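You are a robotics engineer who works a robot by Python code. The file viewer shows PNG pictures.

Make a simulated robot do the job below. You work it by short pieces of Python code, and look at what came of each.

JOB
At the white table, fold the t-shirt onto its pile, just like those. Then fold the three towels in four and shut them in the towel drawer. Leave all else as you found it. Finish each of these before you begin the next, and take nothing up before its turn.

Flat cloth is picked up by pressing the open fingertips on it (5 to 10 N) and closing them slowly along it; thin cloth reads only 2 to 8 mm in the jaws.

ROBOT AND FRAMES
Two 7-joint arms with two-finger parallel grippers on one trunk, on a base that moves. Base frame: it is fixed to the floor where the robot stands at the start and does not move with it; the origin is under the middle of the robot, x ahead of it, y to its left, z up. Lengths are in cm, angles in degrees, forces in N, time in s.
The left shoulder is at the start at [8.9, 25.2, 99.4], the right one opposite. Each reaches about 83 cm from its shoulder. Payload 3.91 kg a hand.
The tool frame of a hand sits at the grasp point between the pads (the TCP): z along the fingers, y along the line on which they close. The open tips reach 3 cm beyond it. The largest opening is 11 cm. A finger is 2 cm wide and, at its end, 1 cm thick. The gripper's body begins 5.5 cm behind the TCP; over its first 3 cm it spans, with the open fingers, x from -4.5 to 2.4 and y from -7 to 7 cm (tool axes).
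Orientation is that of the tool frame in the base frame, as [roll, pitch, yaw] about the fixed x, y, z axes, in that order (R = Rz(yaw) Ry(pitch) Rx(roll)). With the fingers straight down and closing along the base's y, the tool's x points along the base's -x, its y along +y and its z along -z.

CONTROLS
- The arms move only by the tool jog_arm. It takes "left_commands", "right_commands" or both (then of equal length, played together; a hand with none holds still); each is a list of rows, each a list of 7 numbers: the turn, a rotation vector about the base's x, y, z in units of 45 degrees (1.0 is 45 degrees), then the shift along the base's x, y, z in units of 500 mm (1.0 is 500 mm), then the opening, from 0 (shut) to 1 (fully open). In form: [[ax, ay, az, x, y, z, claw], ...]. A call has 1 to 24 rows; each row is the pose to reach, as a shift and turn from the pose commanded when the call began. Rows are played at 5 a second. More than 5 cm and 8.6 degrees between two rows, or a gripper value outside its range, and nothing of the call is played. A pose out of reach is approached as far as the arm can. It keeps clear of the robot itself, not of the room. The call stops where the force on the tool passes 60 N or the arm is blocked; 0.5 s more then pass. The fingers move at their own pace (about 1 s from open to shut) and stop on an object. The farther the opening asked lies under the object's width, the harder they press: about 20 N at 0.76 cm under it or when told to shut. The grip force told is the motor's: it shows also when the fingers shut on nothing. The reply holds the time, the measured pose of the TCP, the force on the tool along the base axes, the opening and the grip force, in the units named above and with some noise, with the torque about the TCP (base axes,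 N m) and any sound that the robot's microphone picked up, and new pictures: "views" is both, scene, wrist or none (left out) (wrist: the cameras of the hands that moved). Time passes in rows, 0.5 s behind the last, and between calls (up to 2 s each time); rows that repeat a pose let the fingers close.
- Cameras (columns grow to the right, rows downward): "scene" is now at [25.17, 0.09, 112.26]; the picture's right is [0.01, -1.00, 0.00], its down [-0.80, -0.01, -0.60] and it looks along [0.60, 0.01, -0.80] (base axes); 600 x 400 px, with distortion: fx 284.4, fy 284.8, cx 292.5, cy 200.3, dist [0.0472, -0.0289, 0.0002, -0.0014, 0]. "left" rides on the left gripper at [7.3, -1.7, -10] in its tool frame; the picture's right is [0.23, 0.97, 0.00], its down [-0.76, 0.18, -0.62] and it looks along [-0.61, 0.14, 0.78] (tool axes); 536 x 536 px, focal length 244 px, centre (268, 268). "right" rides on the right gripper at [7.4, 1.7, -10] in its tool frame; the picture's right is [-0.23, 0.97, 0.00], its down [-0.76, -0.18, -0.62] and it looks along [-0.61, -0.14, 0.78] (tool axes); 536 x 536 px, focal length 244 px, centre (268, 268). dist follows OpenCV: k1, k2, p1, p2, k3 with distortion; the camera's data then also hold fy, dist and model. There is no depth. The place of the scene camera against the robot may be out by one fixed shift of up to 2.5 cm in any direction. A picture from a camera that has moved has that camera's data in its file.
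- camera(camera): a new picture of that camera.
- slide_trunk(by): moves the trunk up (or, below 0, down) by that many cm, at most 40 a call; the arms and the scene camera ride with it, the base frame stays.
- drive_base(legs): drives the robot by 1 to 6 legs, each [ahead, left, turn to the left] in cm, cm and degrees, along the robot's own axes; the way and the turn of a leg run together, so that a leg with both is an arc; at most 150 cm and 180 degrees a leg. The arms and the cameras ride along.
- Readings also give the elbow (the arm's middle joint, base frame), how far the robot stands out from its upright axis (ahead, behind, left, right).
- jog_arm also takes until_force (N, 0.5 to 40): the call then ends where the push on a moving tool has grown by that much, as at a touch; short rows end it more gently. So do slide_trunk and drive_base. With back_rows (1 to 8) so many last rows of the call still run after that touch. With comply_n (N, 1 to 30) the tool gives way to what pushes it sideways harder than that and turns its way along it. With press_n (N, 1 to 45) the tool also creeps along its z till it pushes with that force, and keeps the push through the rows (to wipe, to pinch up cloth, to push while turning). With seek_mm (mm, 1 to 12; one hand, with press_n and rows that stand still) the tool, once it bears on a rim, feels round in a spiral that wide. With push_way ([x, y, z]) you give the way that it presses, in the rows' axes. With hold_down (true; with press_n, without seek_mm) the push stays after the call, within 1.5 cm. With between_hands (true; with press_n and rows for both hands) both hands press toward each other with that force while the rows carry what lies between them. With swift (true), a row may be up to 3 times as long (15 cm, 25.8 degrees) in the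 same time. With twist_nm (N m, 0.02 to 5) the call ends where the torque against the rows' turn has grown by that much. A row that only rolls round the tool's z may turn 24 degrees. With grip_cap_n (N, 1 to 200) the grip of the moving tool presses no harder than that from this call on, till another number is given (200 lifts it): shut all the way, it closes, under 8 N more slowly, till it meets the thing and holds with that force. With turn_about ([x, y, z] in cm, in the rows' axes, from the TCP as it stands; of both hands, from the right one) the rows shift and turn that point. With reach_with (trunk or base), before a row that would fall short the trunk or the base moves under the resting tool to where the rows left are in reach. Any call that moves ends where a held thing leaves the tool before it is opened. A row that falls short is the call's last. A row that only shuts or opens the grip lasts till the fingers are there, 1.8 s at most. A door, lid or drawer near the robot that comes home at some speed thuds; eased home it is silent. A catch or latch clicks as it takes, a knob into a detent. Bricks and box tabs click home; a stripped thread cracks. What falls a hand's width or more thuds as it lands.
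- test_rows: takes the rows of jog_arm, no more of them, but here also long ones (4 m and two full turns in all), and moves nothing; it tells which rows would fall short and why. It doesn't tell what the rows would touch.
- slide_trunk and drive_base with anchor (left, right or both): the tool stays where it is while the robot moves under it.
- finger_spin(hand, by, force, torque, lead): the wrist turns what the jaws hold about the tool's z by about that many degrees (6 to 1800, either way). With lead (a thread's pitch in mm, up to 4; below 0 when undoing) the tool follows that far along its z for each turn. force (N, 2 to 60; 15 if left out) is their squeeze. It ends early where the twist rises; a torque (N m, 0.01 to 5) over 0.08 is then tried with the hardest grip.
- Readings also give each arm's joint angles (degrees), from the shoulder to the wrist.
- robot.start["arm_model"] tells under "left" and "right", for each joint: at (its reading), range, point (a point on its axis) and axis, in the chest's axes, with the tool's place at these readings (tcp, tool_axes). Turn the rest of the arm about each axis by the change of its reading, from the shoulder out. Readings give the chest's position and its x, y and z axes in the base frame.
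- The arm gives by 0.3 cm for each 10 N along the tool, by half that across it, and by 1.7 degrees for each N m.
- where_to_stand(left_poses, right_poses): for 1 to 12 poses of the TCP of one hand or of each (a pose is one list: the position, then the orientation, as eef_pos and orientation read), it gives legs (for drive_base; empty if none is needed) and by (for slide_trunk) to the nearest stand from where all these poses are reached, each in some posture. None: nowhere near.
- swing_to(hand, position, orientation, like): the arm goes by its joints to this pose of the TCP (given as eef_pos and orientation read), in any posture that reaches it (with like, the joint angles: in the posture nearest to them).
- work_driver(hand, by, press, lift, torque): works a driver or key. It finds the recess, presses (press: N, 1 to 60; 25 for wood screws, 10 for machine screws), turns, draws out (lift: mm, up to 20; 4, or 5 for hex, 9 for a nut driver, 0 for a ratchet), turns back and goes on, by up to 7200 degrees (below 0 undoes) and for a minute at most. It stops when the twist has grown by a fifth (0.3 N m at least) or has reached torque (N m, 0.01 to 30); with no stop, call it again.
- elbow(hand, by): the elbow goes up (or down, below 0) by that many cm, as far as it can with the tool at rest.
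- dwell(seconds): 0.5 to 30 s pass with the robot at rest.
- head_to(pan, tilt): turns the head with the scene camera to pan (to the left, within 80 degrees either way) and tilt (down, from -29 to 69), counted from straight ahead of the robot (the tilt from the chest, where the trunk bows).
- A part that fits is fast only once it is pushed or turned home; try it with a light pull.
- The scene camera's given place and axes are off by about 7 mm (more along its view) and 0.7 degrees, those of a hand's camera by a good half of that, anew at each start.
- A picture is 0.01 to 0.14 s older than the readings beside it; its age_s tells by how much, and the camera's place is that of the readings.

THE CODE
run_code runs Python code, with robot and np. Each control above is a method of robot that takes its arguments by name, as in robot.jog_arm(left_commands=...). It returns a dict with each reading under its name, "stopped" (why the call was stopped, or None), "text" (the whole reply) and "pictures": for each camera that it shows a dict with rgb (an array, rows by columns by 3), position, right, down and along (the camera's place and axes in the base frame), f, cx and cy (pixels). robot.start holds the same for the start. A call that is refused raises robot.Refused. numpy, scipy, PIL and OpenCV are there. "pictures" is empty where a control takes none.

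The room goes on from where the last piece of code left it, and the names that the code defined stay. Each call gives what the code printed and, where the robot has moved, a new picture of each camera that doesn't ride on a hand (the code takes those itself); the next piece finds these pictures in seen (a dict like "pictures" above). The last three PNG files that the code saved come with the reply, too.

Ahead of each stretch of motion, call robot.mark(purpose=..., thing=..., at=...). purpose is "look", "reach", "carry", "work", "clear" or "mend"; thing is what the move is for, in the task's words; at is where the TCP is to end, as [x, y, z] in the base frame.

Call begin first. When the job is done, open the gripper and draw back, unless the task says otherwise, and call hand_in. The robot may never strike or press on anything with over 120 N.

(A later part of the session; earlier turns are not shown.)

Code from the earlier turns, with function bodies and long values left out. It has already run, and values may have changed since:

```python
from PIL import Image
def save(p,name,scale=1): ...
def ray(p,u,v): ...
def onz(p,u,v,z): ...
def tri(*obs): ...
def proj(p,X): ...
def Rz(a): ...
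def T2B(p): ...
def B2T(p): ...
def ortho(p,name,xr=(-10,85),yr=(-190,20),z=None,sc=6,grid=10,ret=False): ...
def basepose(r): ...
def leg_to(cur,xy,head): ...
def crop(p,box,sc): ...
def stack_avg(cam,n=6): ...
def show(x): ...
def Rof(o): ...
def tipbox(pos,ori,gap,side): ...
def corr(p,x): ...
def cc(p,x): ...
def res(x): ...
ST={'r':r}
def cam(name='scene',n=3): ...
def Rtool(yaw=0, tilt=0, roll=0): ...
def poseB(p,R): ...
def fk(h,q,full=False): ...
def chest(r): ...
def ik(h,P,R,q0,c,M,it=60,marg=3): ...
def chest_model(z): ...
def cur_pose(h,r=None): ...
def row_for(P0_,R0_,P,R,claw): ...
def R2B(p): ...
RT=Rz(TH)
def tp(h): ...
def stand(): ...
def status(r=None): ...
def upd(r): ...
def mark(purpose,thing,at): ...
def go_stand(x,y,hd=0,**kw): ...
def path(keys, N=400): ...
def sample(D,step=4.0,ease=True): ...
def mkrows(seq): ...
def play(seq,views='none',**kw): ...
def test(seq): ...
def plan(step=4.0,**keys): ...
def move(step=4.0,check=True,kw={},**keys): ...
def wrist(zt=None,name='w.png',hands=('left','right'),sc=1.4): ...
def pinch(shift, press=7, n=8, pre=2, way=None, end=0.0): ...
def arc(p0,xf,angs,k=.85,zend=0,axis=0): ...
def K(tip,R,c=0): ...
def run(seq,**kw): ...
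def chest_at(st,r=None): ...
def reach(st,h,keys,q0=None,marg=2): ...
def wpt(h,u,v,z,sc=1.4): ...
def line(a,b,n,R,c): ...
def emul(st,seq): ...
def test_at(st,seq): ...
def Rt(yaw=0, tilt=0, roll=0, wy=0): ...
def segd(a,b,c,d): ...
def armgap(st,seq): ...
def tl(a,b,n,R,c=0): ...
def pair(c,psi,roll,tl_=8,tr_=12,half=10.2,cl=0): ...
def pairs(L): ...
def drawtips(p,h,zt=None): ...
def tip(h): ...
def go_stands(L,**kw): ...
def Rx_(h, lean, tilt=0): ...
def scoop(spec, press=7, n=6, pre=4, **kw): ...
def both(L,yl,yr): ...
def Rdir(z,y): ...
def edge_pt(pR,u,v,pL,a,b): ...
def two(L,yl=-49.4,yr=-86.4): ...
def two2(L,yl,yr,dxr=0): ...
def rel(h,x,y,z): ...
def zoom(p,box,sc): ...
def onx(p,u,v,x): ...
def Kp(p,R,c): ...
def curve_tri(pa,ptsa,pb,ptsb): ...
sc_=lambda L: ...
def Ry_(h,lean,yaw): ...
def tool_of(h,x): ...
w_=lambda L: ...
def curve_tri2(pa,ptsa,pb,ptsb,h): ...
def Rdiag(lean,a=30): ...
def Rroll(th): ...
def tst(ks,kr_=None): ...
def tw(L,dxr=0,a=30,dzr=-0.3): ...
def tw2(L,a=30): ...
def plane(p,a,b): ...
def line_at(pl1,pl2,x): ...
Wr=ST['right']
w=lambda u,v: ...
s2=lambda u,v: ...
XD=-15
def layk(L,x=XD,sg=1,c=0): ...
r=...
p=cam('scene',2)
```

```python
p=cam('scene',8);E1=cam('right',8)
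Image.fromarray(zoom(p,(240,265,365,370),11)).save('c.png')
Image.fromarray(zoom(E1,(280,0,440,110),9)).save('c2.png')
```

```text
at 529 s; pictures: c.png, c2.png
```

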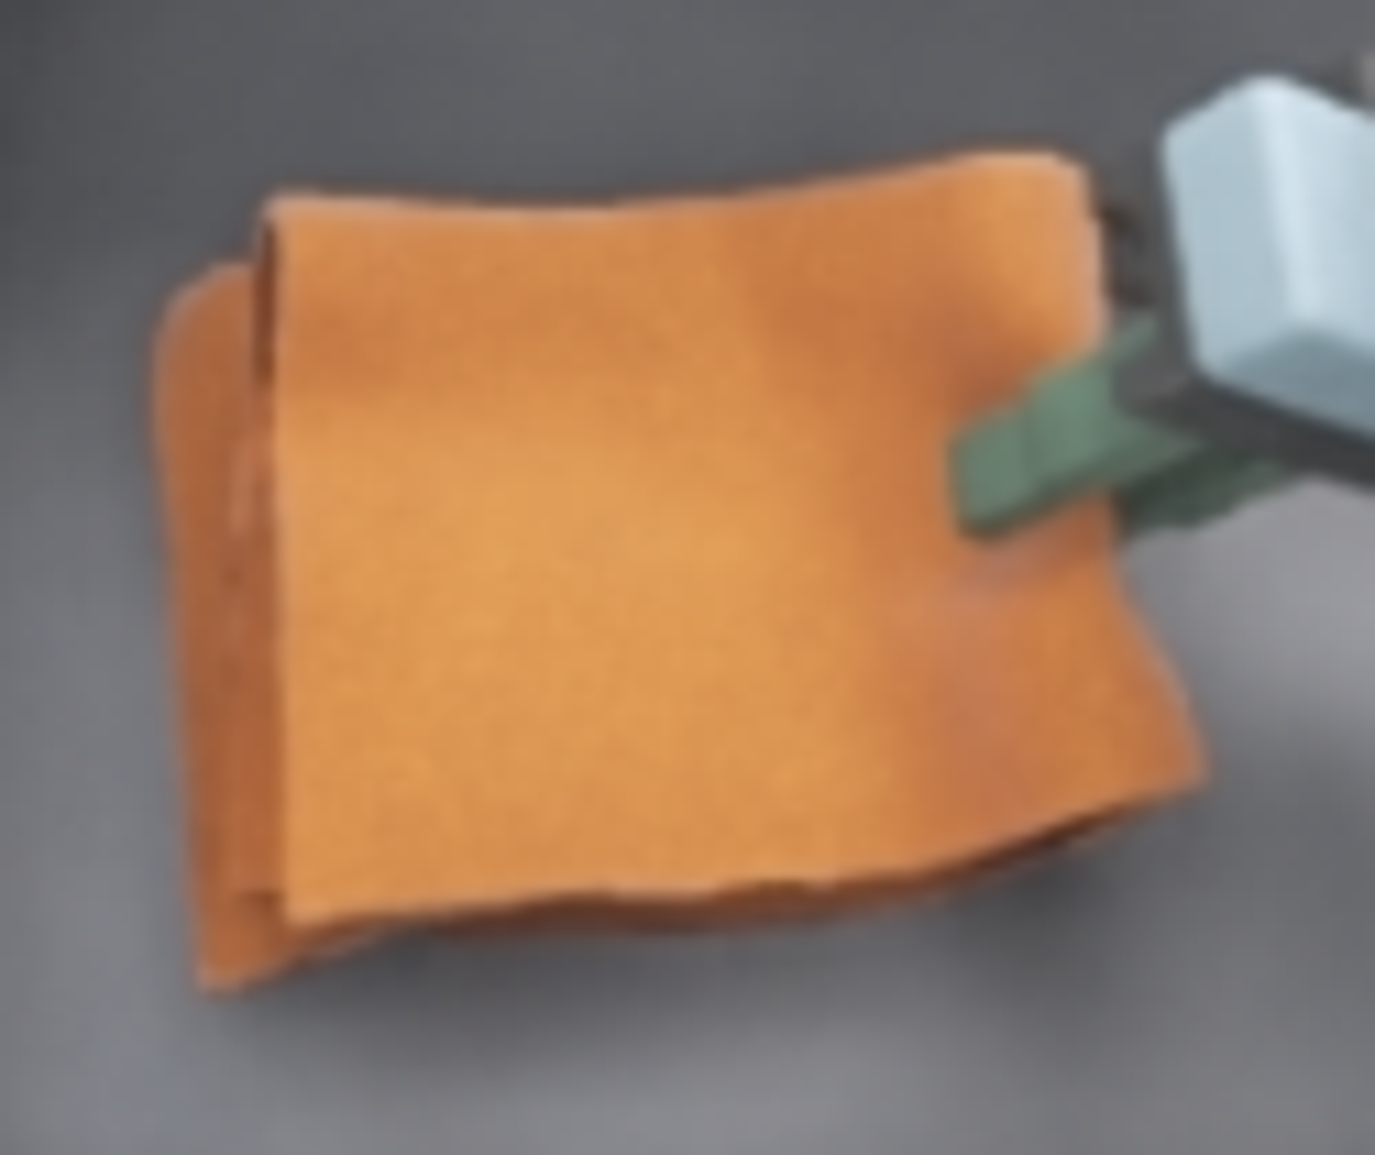

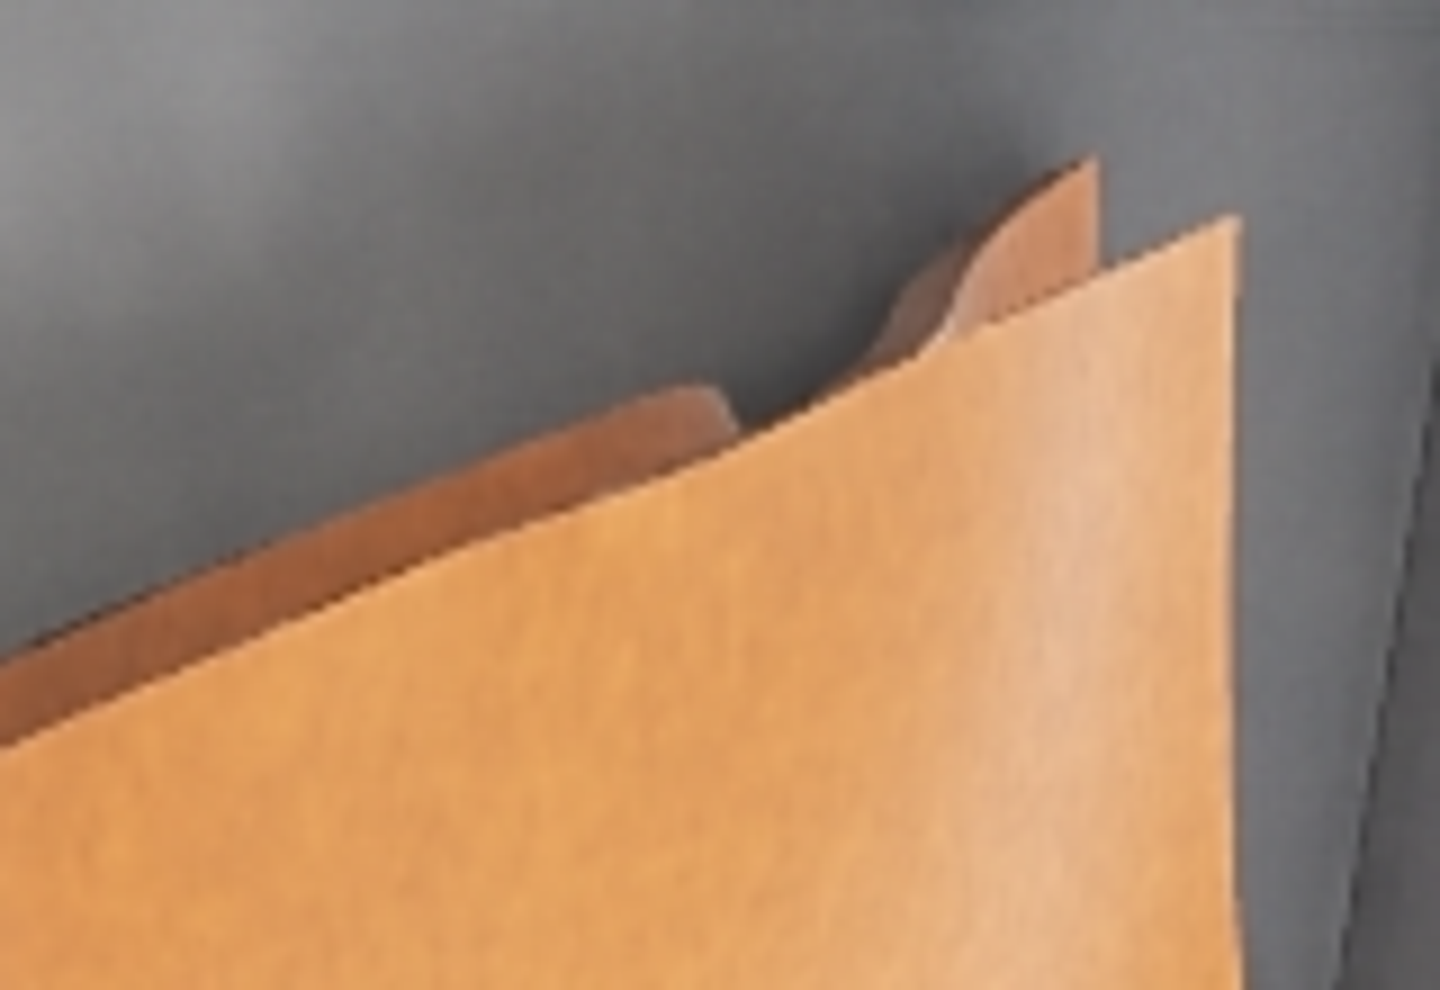

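```python
mark('mend','orange towel: roll out the tucked corner',[-15,-38,69])
r=move(step=1.2,right=layk([(-36.3,66.6,38)]))
status()
p=cam('scene',4);E1=cam('right',4)
Image.fromarray(zoom(p,(250,265,385,370),10)).save('c.png')
Image.fromarray(zoom(E1,(150,0,450,260),4)).save('c2.png')
```

```text
6 rows; every row is in reach
>> ["right joints allow a turn about the tool's z of: [190.0, -190.0]"]
l p [ -9.71  13.24 106.95] zdir [-0. -0. -1.] ydir [ 0.  1. -0.] F [ 0.15 -0.4  -0.4 ] gap 1.04 gf 20.5 q [105.7, 58.3, -72.3, 102.4, 90.7, -103.9, 43.8]
r p [-15.04 -38.16  68.96] zdir [ 0.    0.62 -0.79] ydir [-0.    0.79  0.62] F [0.58 0.07 0.1 ] gap 1.22 gf 19.3 q [66.4, 44.0, -88.0, 82.0, 103.7, -37.7, 15.3]
t 530.2 stand [-57.68 -20.09   0.12] chestz 120.01 stopped None {}
at 530 s; pictures: scene, c.png, c2.png
```

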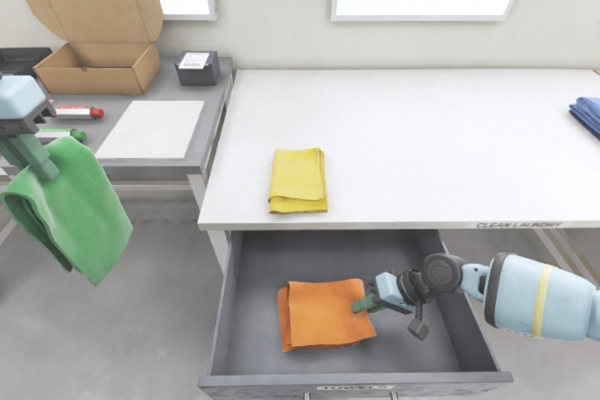

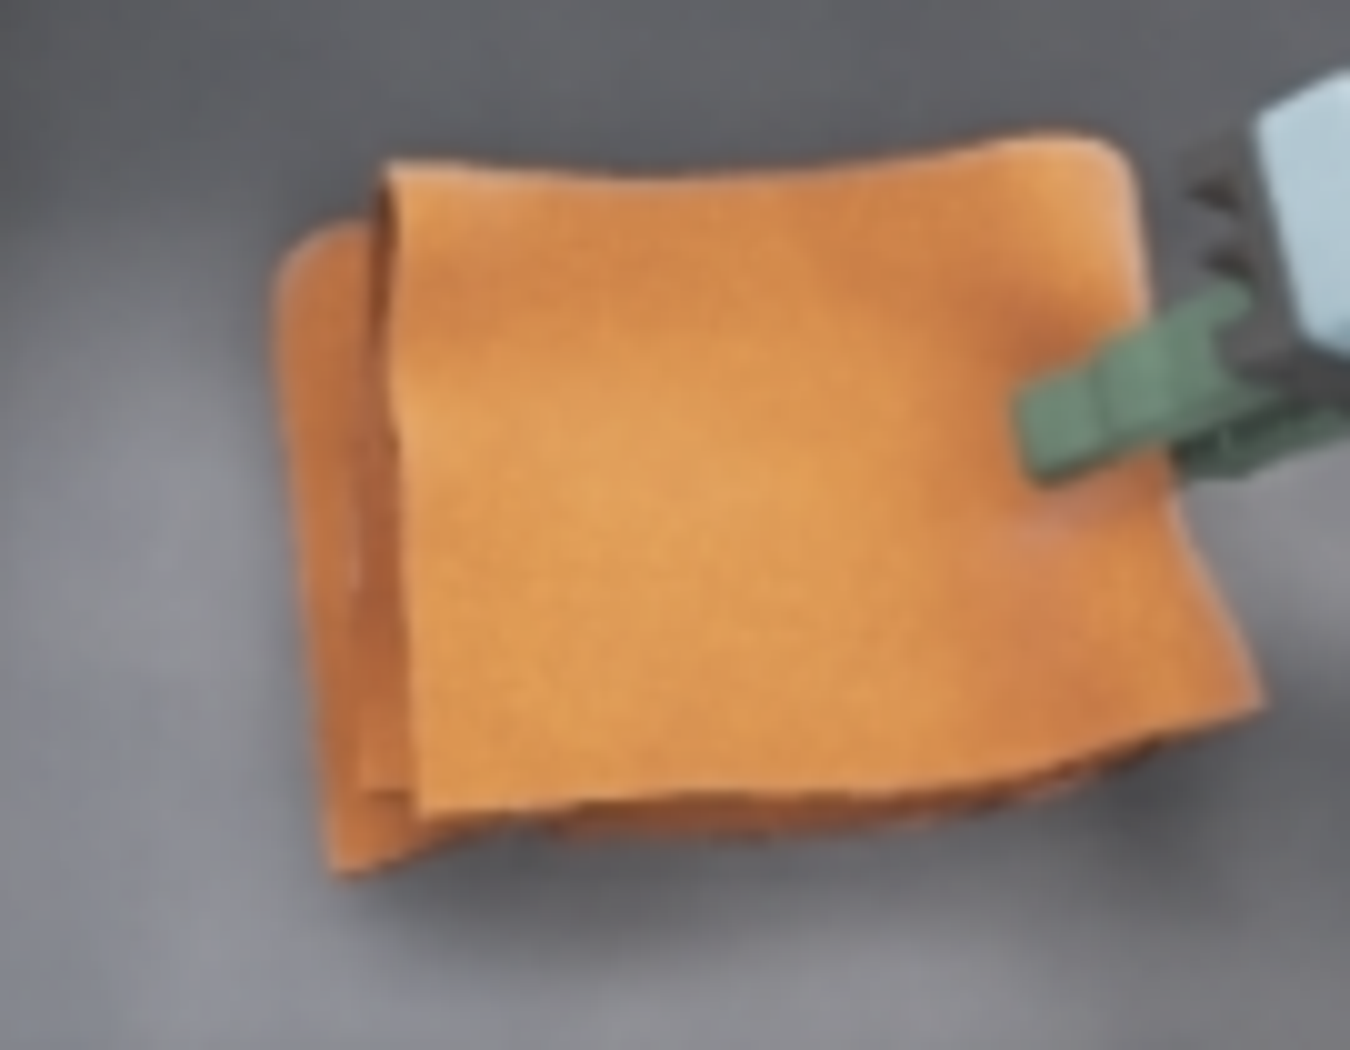

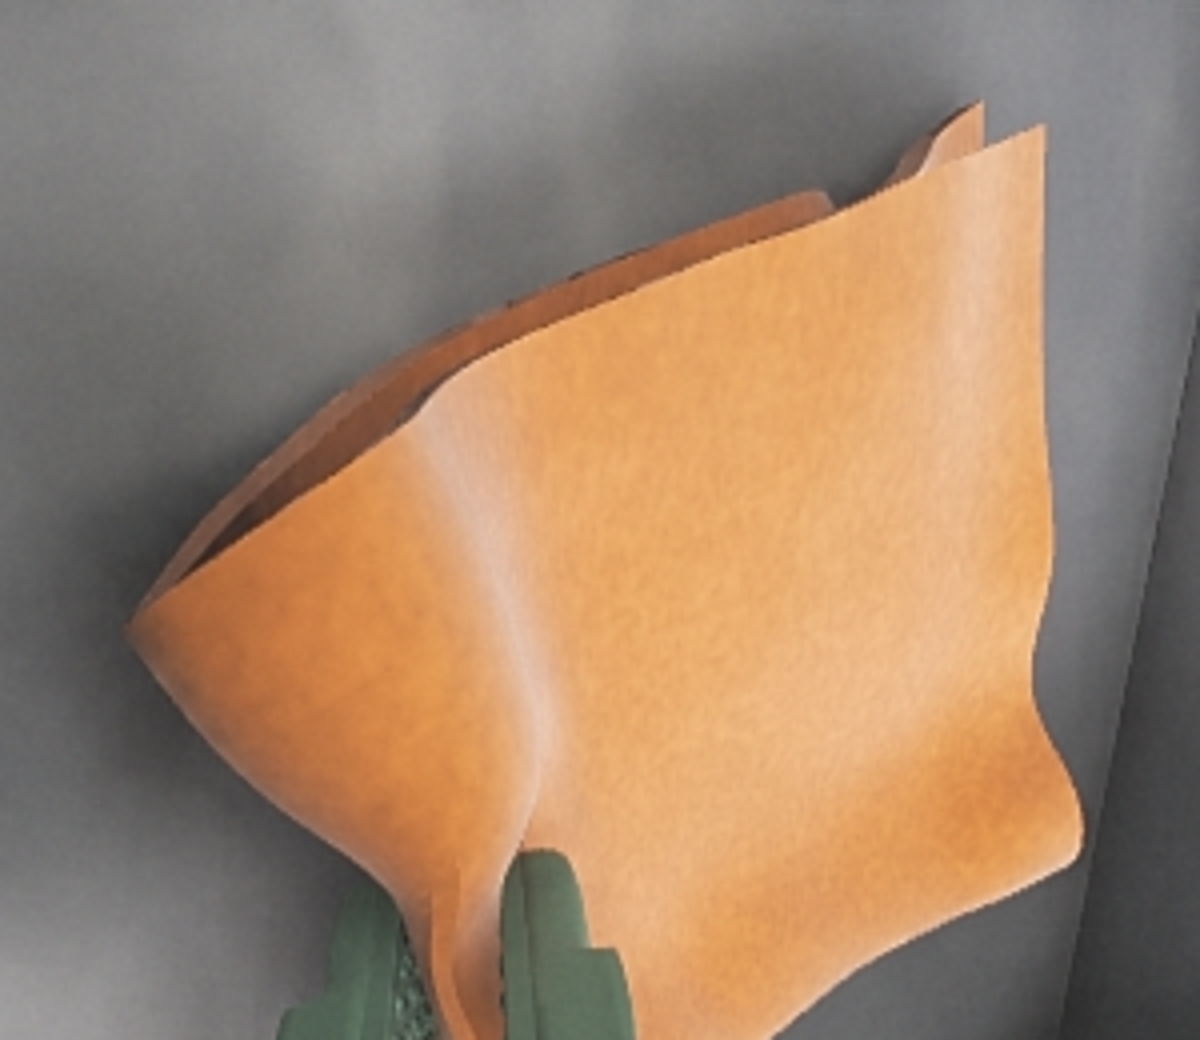

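```python
mark('mend','orange towel: lift to free the tucked corner',[-15,-12,90])
r=move(step=2.5,right=layk([(-31,72,26),(-22,81,10),(-14.5,86.5,2),(-11.5,87,0)]))
status()
p=cam('scene',1);E1=cam('right',1)
Image.fromarray(np.hstack([zoom(p,(200,190,300,370),5),np.array(Image.fromarray(zoom(E1,(160,40,340,220),5)))])).save('c.png')
```

```text
15 rows; every row is in reach
>> ["right joints allow a turn about the tool's z of: [90.0, -250.0]"]
l p [ -9.72  13.23 106.95] zdir [-0. -0. -1.] ydir [ 0.  1. -0.] F [ 0.05 -0.13 -0.8 ] gap 1.04 gf 19.8 q [105.8, 58.3, -72.2, 102.4, 90.7, -104.0, 43.8]
r p [-14.96 -11.56  89.99] zdir [-0. -0. -1.] ydir [ 0.  1. -0.] F [-0.22 -0.01 -0.4 ] gap 1.22 gf 19.2 q [100.5, -1.6, -96.0, 82.2, 80.9, -83.2, 85.0]
t 534.3 stand [-57.68 -20.09   0.12] chestz 119.96 stopped None {}
at 535 s; pictures: scene, c.png
```

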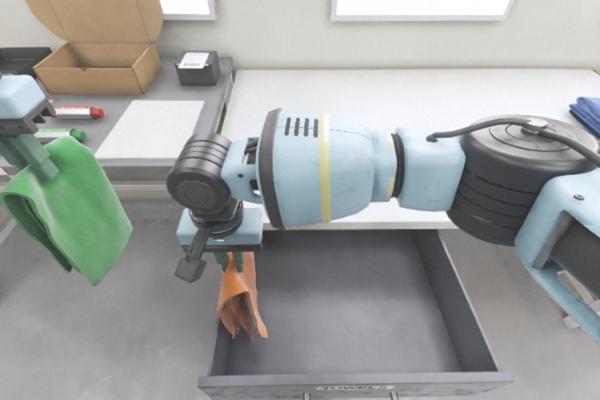

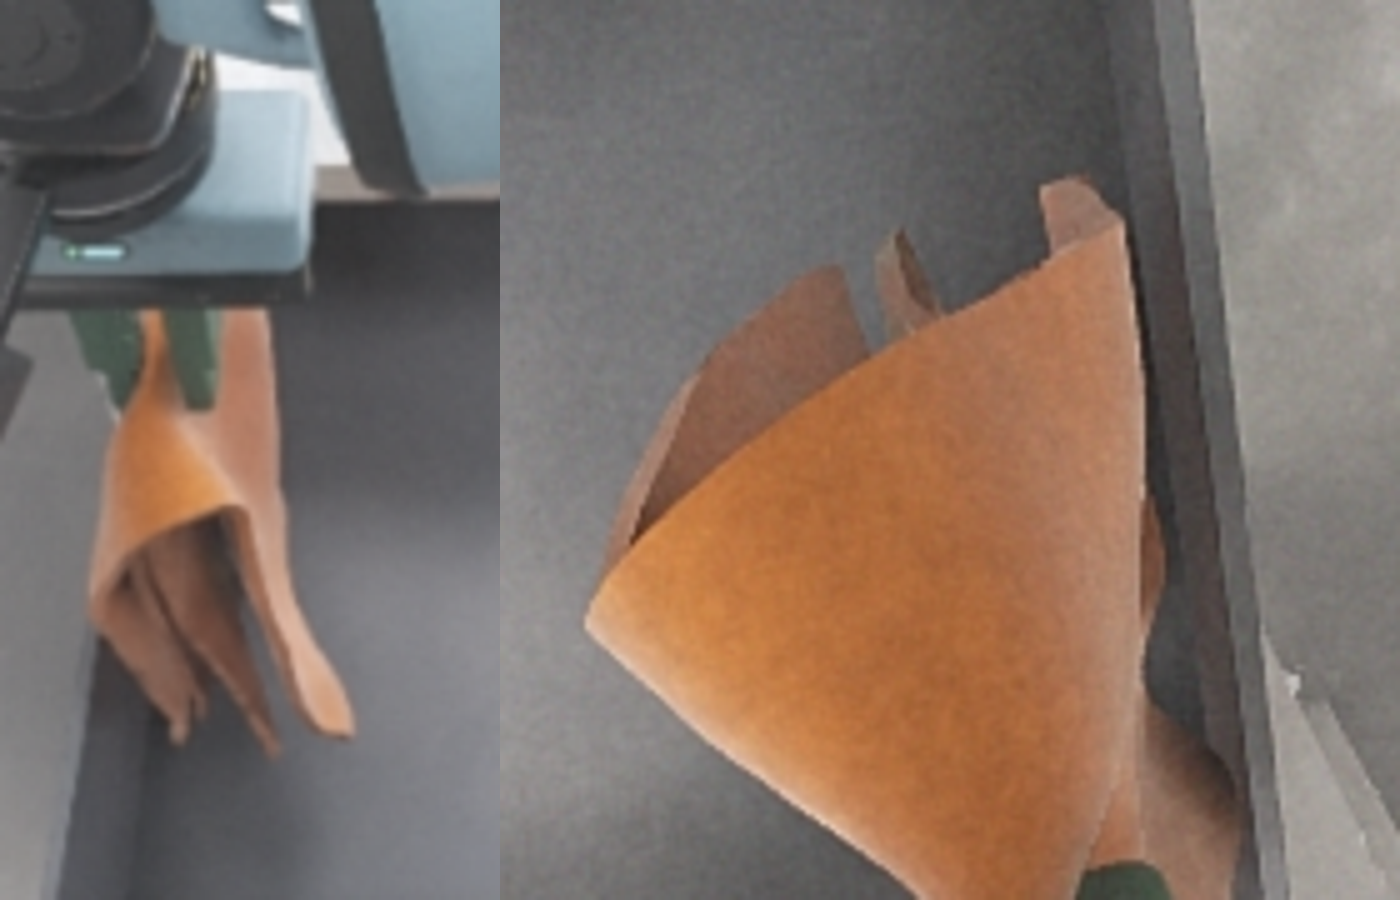

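```python
LG=[(-13,95,0),(-11.5,88,0),(-12.5,85.7,1),(-17.5,83,6),(-22,79,12),(-27.5,73,20),(-32.5,67,28),(-37,68,28)]
LO=[(-12,95,0),(-10.5,89,0),(-17,85.5,6),(-22.5,80,15),(-28,74,27),(-32,69,36)]
for sy in (-29,-32,-35):
    st=np.array([-57.7,sy,0])
    l=emul(st,{'left':layk(LG)})['left'];rp=[K([-14,-48,100],Rt(0,0,0),0)]*len(l)
    print(sy,'L',robot.test_rows(**mkrows({'left':l,'right':rp}))['text'][:200])
    rr=emul(st,{'right':layk(LO)})['right'];lp=[K([-10,16,104],Rt(0,0,0),0)]*len(rr)
    print(sy,'R',robot.test_rows(**mkrows({'left':lp,'right':rr}))['text'][:200])
```

```text
-29 L left hand would fall short: row 7, 8 (row 7: the arm would meet the robot's body; short by 1.7 cm and 2.0 degrees; no clear posture reaches the last pose from here; it does with the base 7.1 cm ahead 
-29 R right hand would fall short: row 2 (row 2: the arm would meet the robot's body; short by 5.2 cm and 0.0 degrees; another posture of the arm reaches the last pose; with reach_with the robot looks for a
-32 L left hand would fall short: row 8 (row 8: the arm would meet the robot's body; short by 3.9 cm and 0.0 degrees; the last pose is in reach with the trunk moved by -45.0 cm; with reach_with the robot lo
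-32 R right hand would fall short: row 1, 2 (row 1: the arm would meet the robot's body; short by 3.5 cm and 0.0 degrees; another posture of the arm reaches the last pose; with reach_with the robot looks fo
-35 L left hand would fall short: row 8 (row 8: the arm would meet the robot's body; short by 0.4 cm and 0.0 degrees; the last pose is in reach with the trunk moved by -35.0 cm; with reach_with the robot lo
-35 R right hand would fall short: row 1, 2, 3 (row 1: the arm would meet the robot's body; short by 6.8 cm and 0.0 degrees; another posture of the arm reaches the last pose; with reach_with the robot looks
at 536 s; pictures: scene
```

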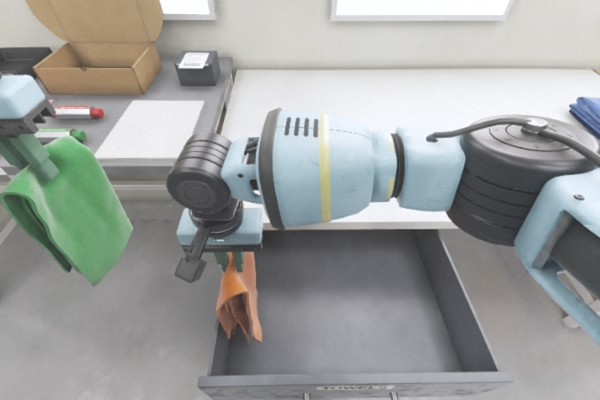

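```python
mark('mend','orange towel held aside; green towel goes in first',[-15,-12.5,100])
r=move(step=3.5,right=[K([-15,-17,96],Rt(0,0,0),0),K([-14.5,-30,99.5],Rt(0,0,0),0),K([-14,-46,100],Rt(0,0,0),0)],left=[K([-11,13,103],Rt(0,0,0),0),K([-13,12,102],Rt(0,0,0),0),K([-15,11.5,100],Rt(0,0,0),0)])
if r:
    mark('carry','green towel into the drawer',[-15,-33,69])
    go_stand(-57.7,-44,0)
status()
p=cam('scene',1);G1=cam('left',1)
Image.fromarray(np.hstack([zoom(p,(40,130,220,330),4),np.array(Image.fromarray(zoom(G1,(170,40,370,240),4)))])).save('c.png')
```

```text
13 rows; every row is in reach
>> ["left joints allow a turn about the tool's z of: [220.0, -120.0]", "right joints allow a turn about the tool's z of: [110.0, -230.0]"]
l p [-14.97 -12.32 102.95] zdir [-0. -0. -1.] ydir [ 0.  1. -0.] F [-0.07 -0.41 -0.2 ] gap 1.04 gf 20.2 q [100.3, 63.8, -73.2, 116.2, 89.6, -98.9, 51.7]
r p [-14.05 -69.88 103.  ] zdir [-0. -0. -1.] ydir [-0.  1. -0.] F [-0.05  0.13 -0.5 ] gap 1.22 gf 19.2 q [110.4, 55.1, -85.5, 115.1, 92.1, -94.1, 59.8]
t 542.3 stand [-57.92 -44.19  -0.08] chestz 120.13 stopped None {}
at 543 s; pictures: scene, c.png
```

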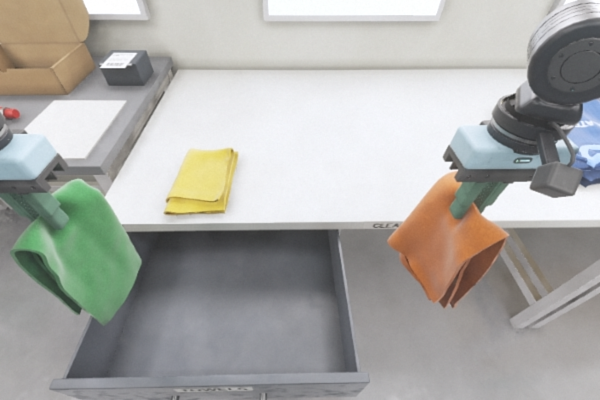

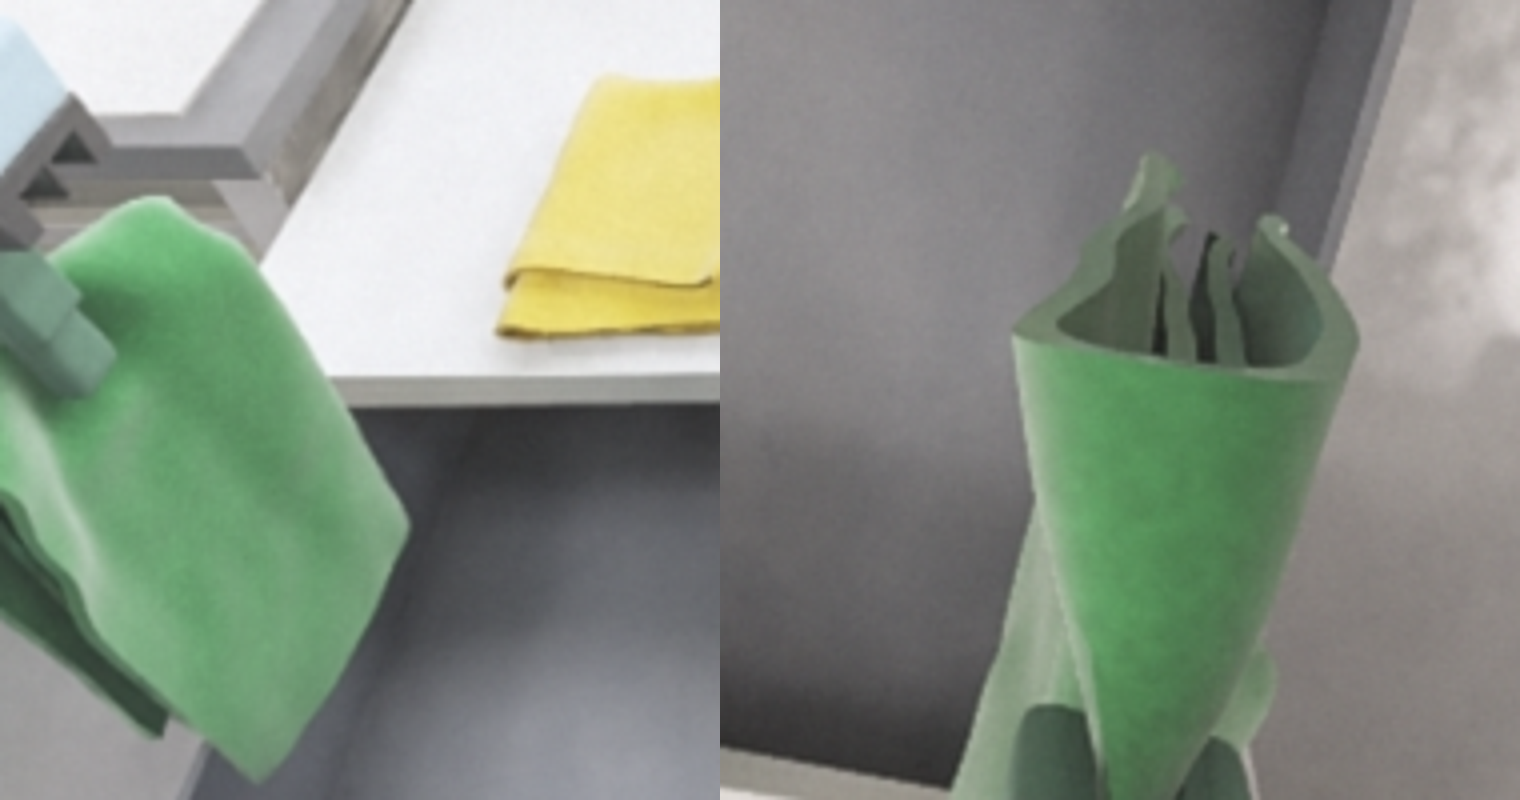

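```python
for a,b in [((258,782),(1152,155)),((160,737),(1213,235))]:
    x,e=tri((p,40+a[0]/4-.5,130+a[1]/4-.5),(G1,170+(b[0]-720)/4-.5,40+b[1]/4-.5));print(np.round(B2T(x),1),np.round(e,2))
print(np.round(onx(p,40+409/4-.5,130+522/4-.5,-8),1))
```

```text
[-22.4 -13.4  81.3] [0.05 0.05]
[-21.7 -11.6  85.6] [0.36 0.36]
[ -8.  -13.6  78. ]
at 543 s; pictures: none, as the robot has not moved
```

```python
r=move(step=2.0,left=layk([(-11.3,93,0),(-11.2,88.3,0),(-13,86.3,1),(-19,83.2,6),(-23.5,79,13),(-29,73,23),(-34,67,34)]))
status()
p=cam('scene',4);E1=cam('left',4)
Image.fromarray(zoom(p,(110,250,290,380),8)).save('c.png')
Image.fromarray(zoom(E1,(180,40,536,300),4)).save('c2.png')
```

```text
24 rows; every row is in reach
>> ["left joints allow a turn about the tool's z of: [250.0, -130.0]"]
l p [-15.01 -35.67  69.57] zdir [ 0.01  0.56 -0.83] ydir [0.   0.83 0.56] F [-0.06 -0.85  0.  ] gap 1.04 gf 20.0 q [75.3, 0.8, -102.1, 61.6, 51.5, -96.9, 72.8]
r p [-14.06 -69.96 102.96] zdir [-0. -0. -1.] ydir [-0.  1. -0.] F [-0.31  0.03 -0.5 ] gap 1.22 gf 19.0 q [110.4, 55.1, -85.5, 115.1, 92.1, -94.1, 59.8]
t 551.4 stand [-57.92 -44.23  -0.08] chestz 120.14 stopped None {}
at 552 s; pictures: scene, c.png, c2.png
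```

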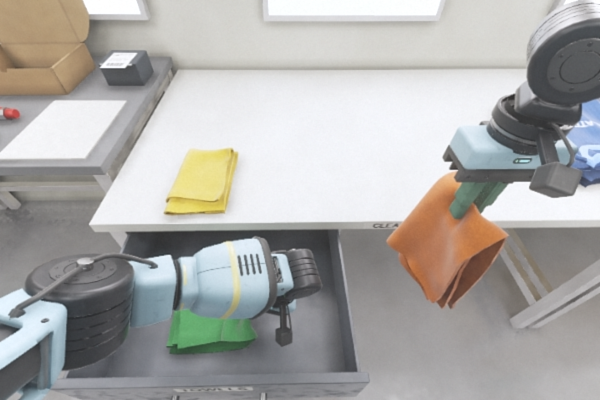

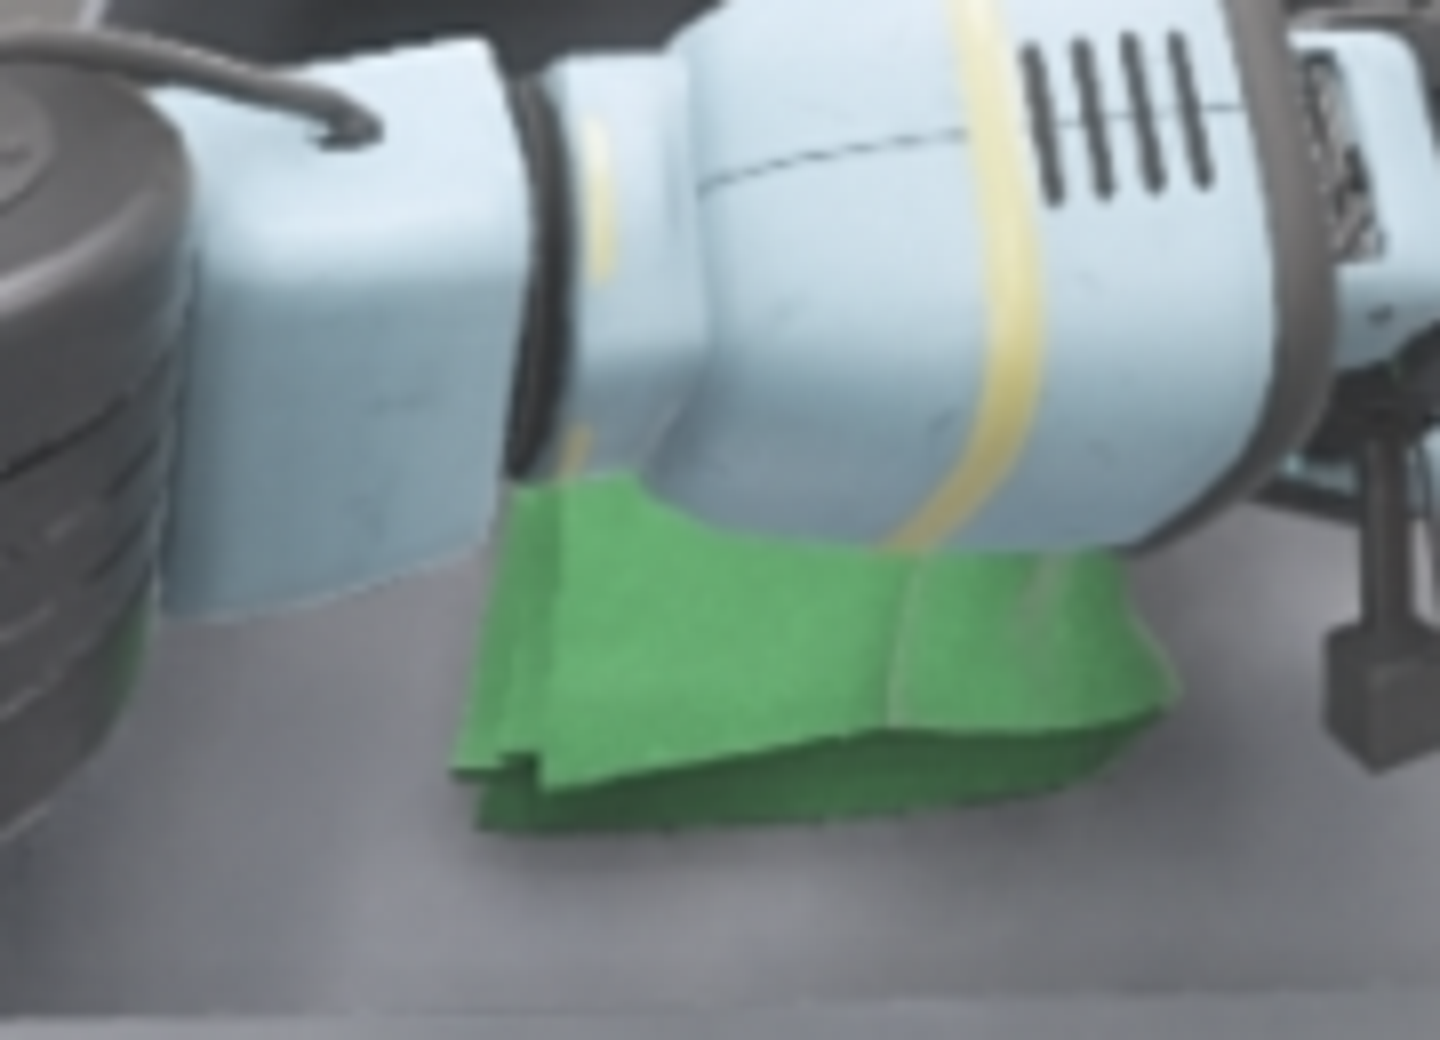

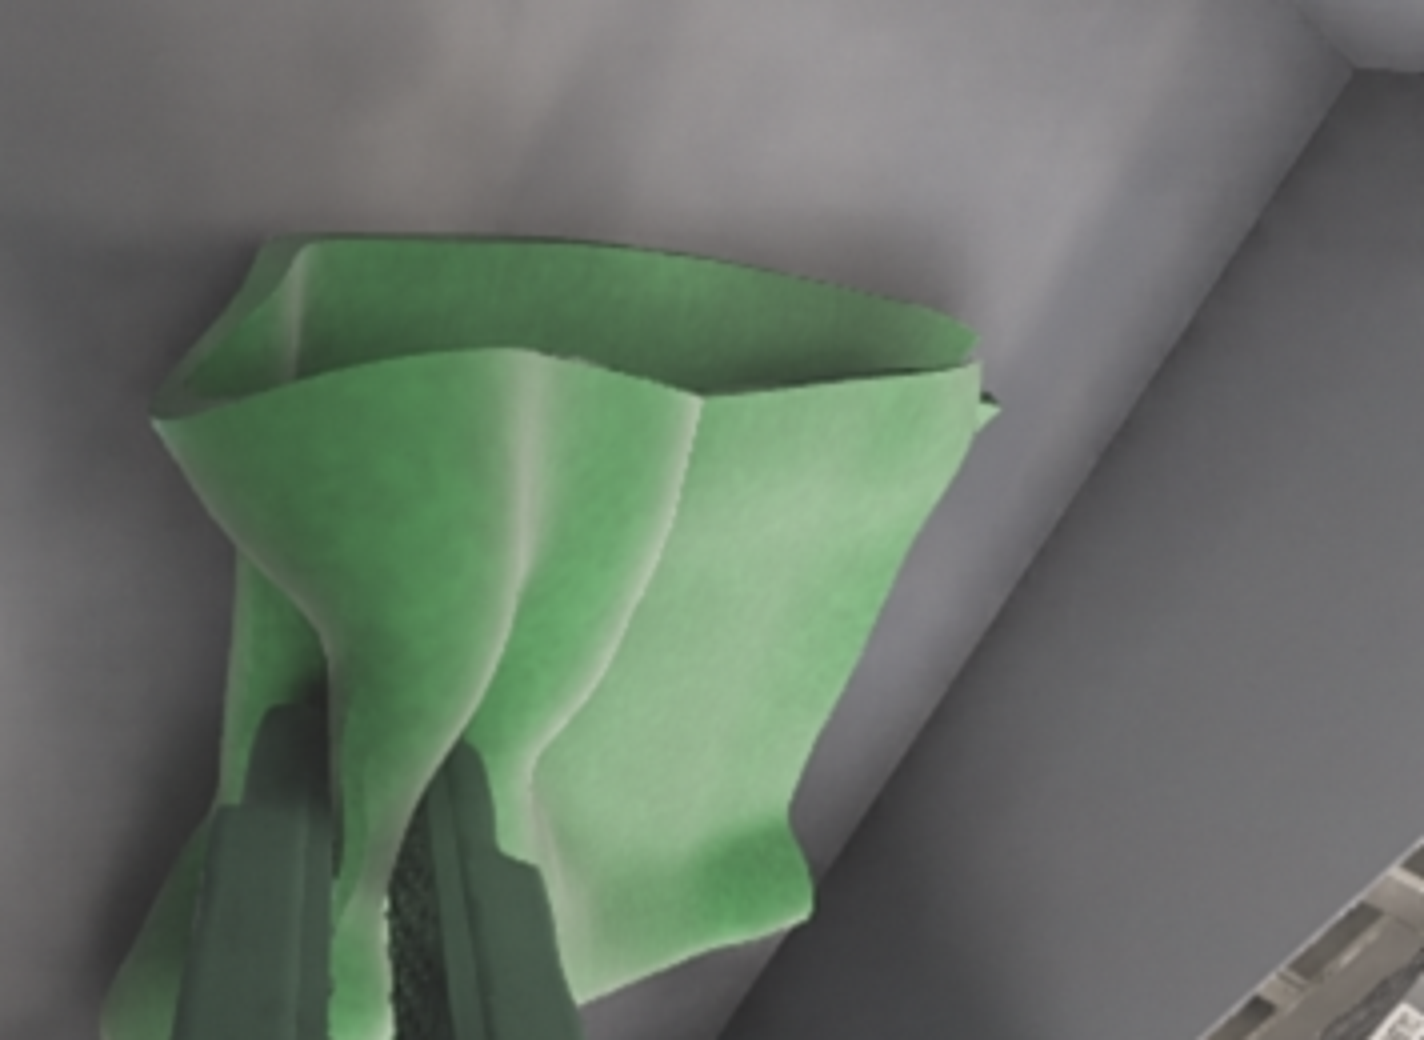

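```python
mark('clear','green towel',[-15,-40,85])
seq={'left':layk([(-34.2,67.1,34)],c=0.22)+layk([(-34.6,67.4,33),(-34.6,67.4,33)],c=0.36)+layk([(-36,67.7,31),(-37.5,68.5,28),(-38.7,70.5,24),(-39,74,18),(-38,78,11)],c=0.36)}
r=run(seq)
if r:
    mark('reach','yellow towel: crease',[13,-17,91])
    r=move(step=4,left=[K([-14,-33,87],Rt(0,3,3),0.42),K([0,-22,90],Rt(0,10,-6),0.46),K([12.5,-17.5,88],Rt(0,14,-11),0.46)])
status()
p=cam('scene',4)
Image.fromarray(zoom(p,(110,250,290,380),8)).save('c.png')
wrist(80.7,'w.png',hands=('left',),sc=2)
```

```text
8 rows; every row is in reach
>> ["left joints allow a turn about the tool's z of: [250.0, -110.0]"]
12 rows; every row is in reach
>> ["left joints allow a turn about the tool's z of: [190.0, -160.0]"]
l p [ 11.8  -17.01  90.89] zdir [ 0.24 -0.19 -0.95] ydir [ 0.    0.98 -0.19] F [-0.61 -0.38  0.5 ] gap 5.15 gf 0.1 q [92.6, 24.8, -67.5, 43.7, 75.2, -71.9, 16.1]
r p [-14.06 -69.96 102.96] zdir [-0. -0. -1.] ydir [-0.  1. -0.] F [-0.22 -0.01 -0.3 ] gap 1.22 gf 18.7 q [110.4, 55.1, -85.5, 115.1, 92.1, -94.1, 59.8]
t 556.8 stand [-57.92 -44.23  -0.08] chestz 120.12 stopped None {}
at 557 s; pictures: scene, c.png, w.png
```

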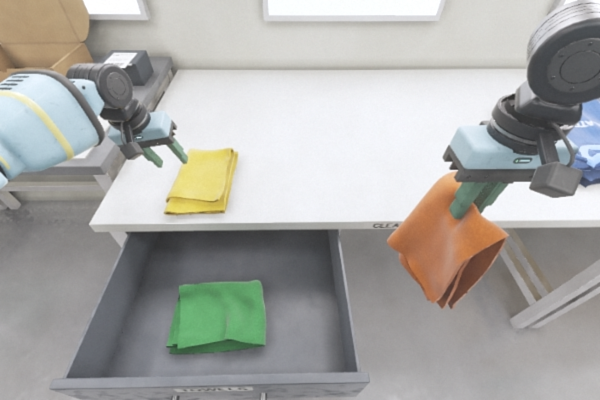

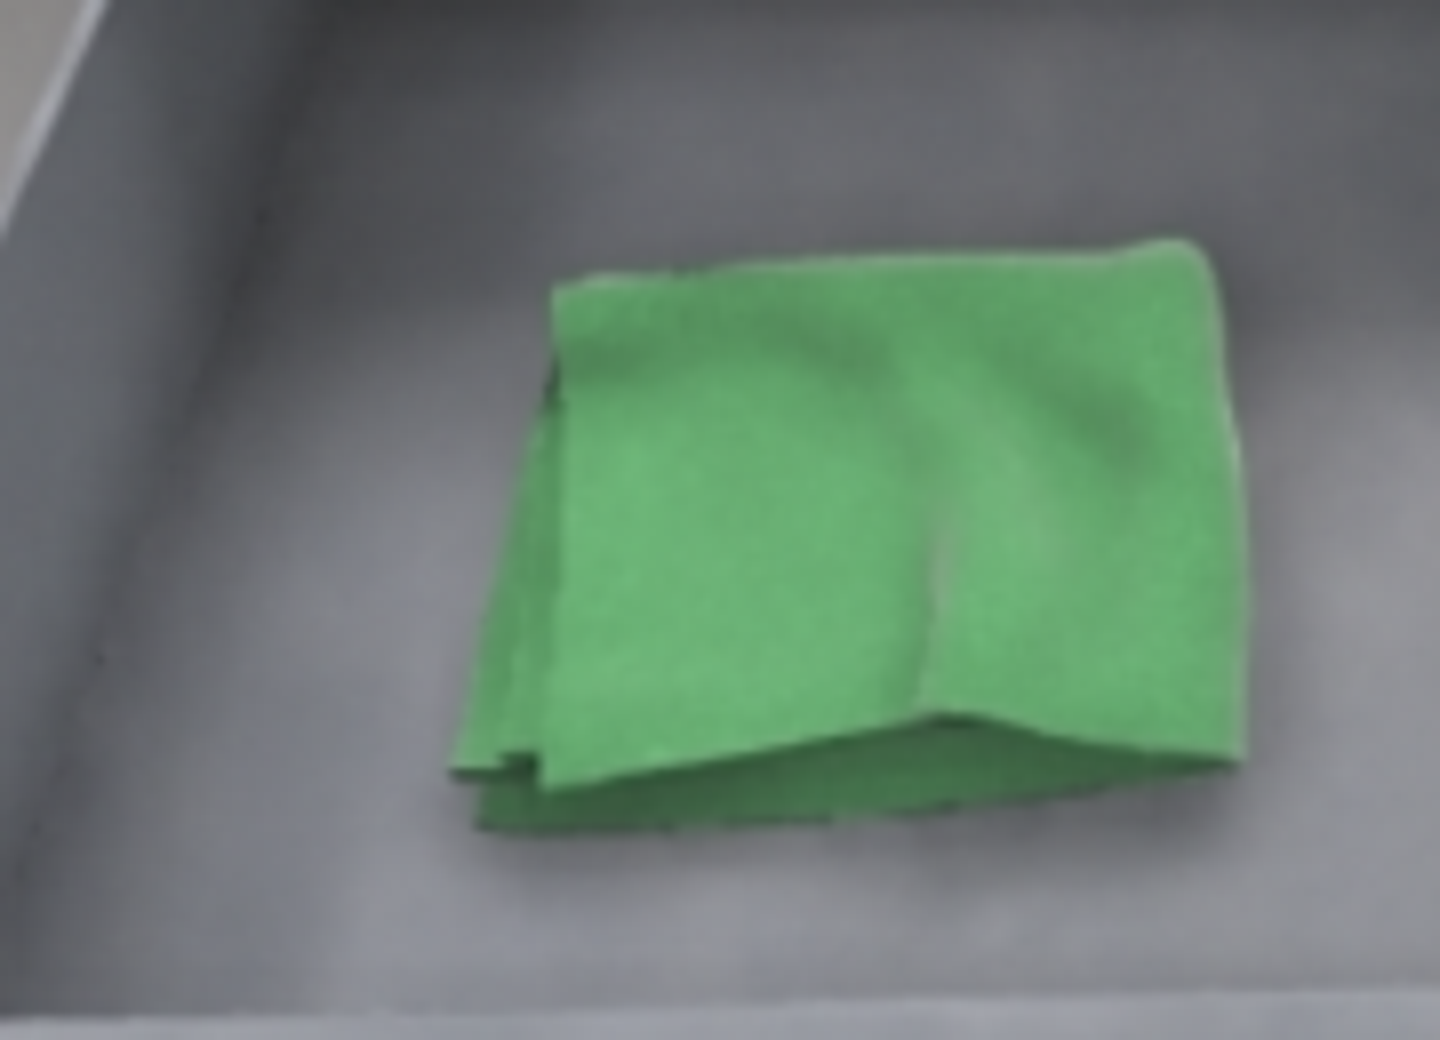

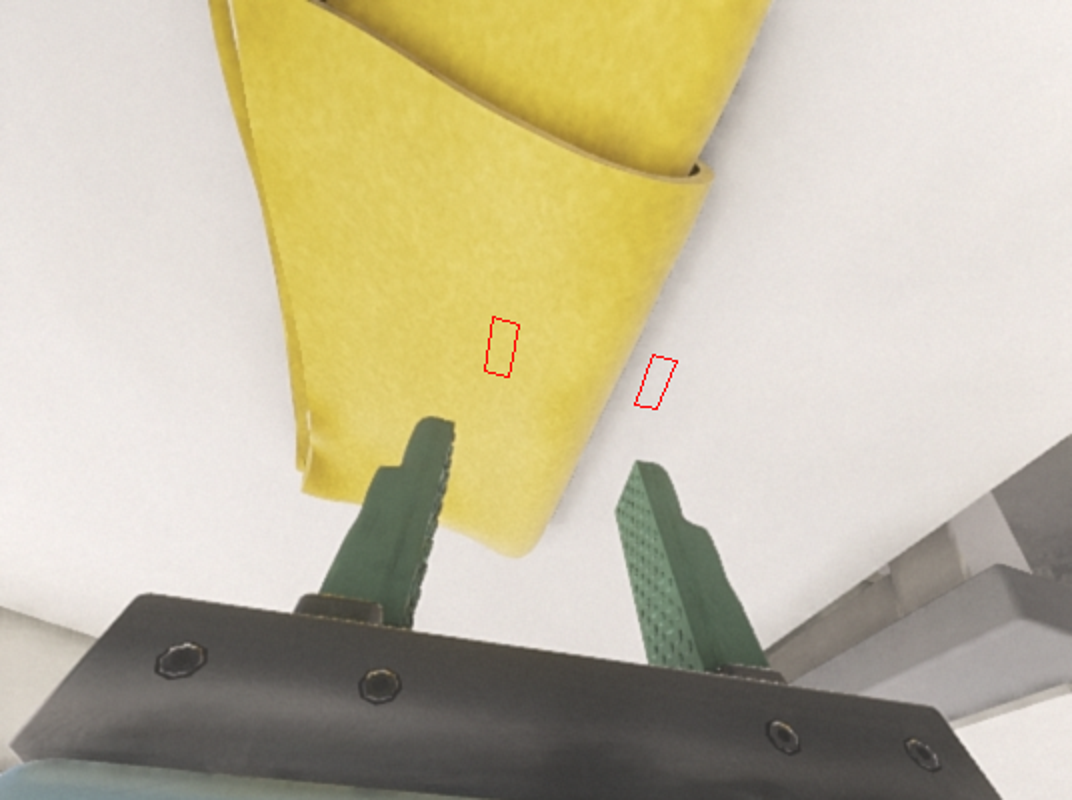

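```python
p=cam('scene',10)
ortho(p,'o.png',(-3,30),(-38,-8),81.2,28,5)
Image.fromarray(zoom(p,(155,140,250,225),12)).save('c.png')
Y1=cam('left',6);Image.fromarray(Y1['rgb'][:330].astype(np.uint8)).resize((1340,825),Image.BICUBIC).save('w.png')
```

```text
at 557 s; pictures: o.png, c.png, w.png
```

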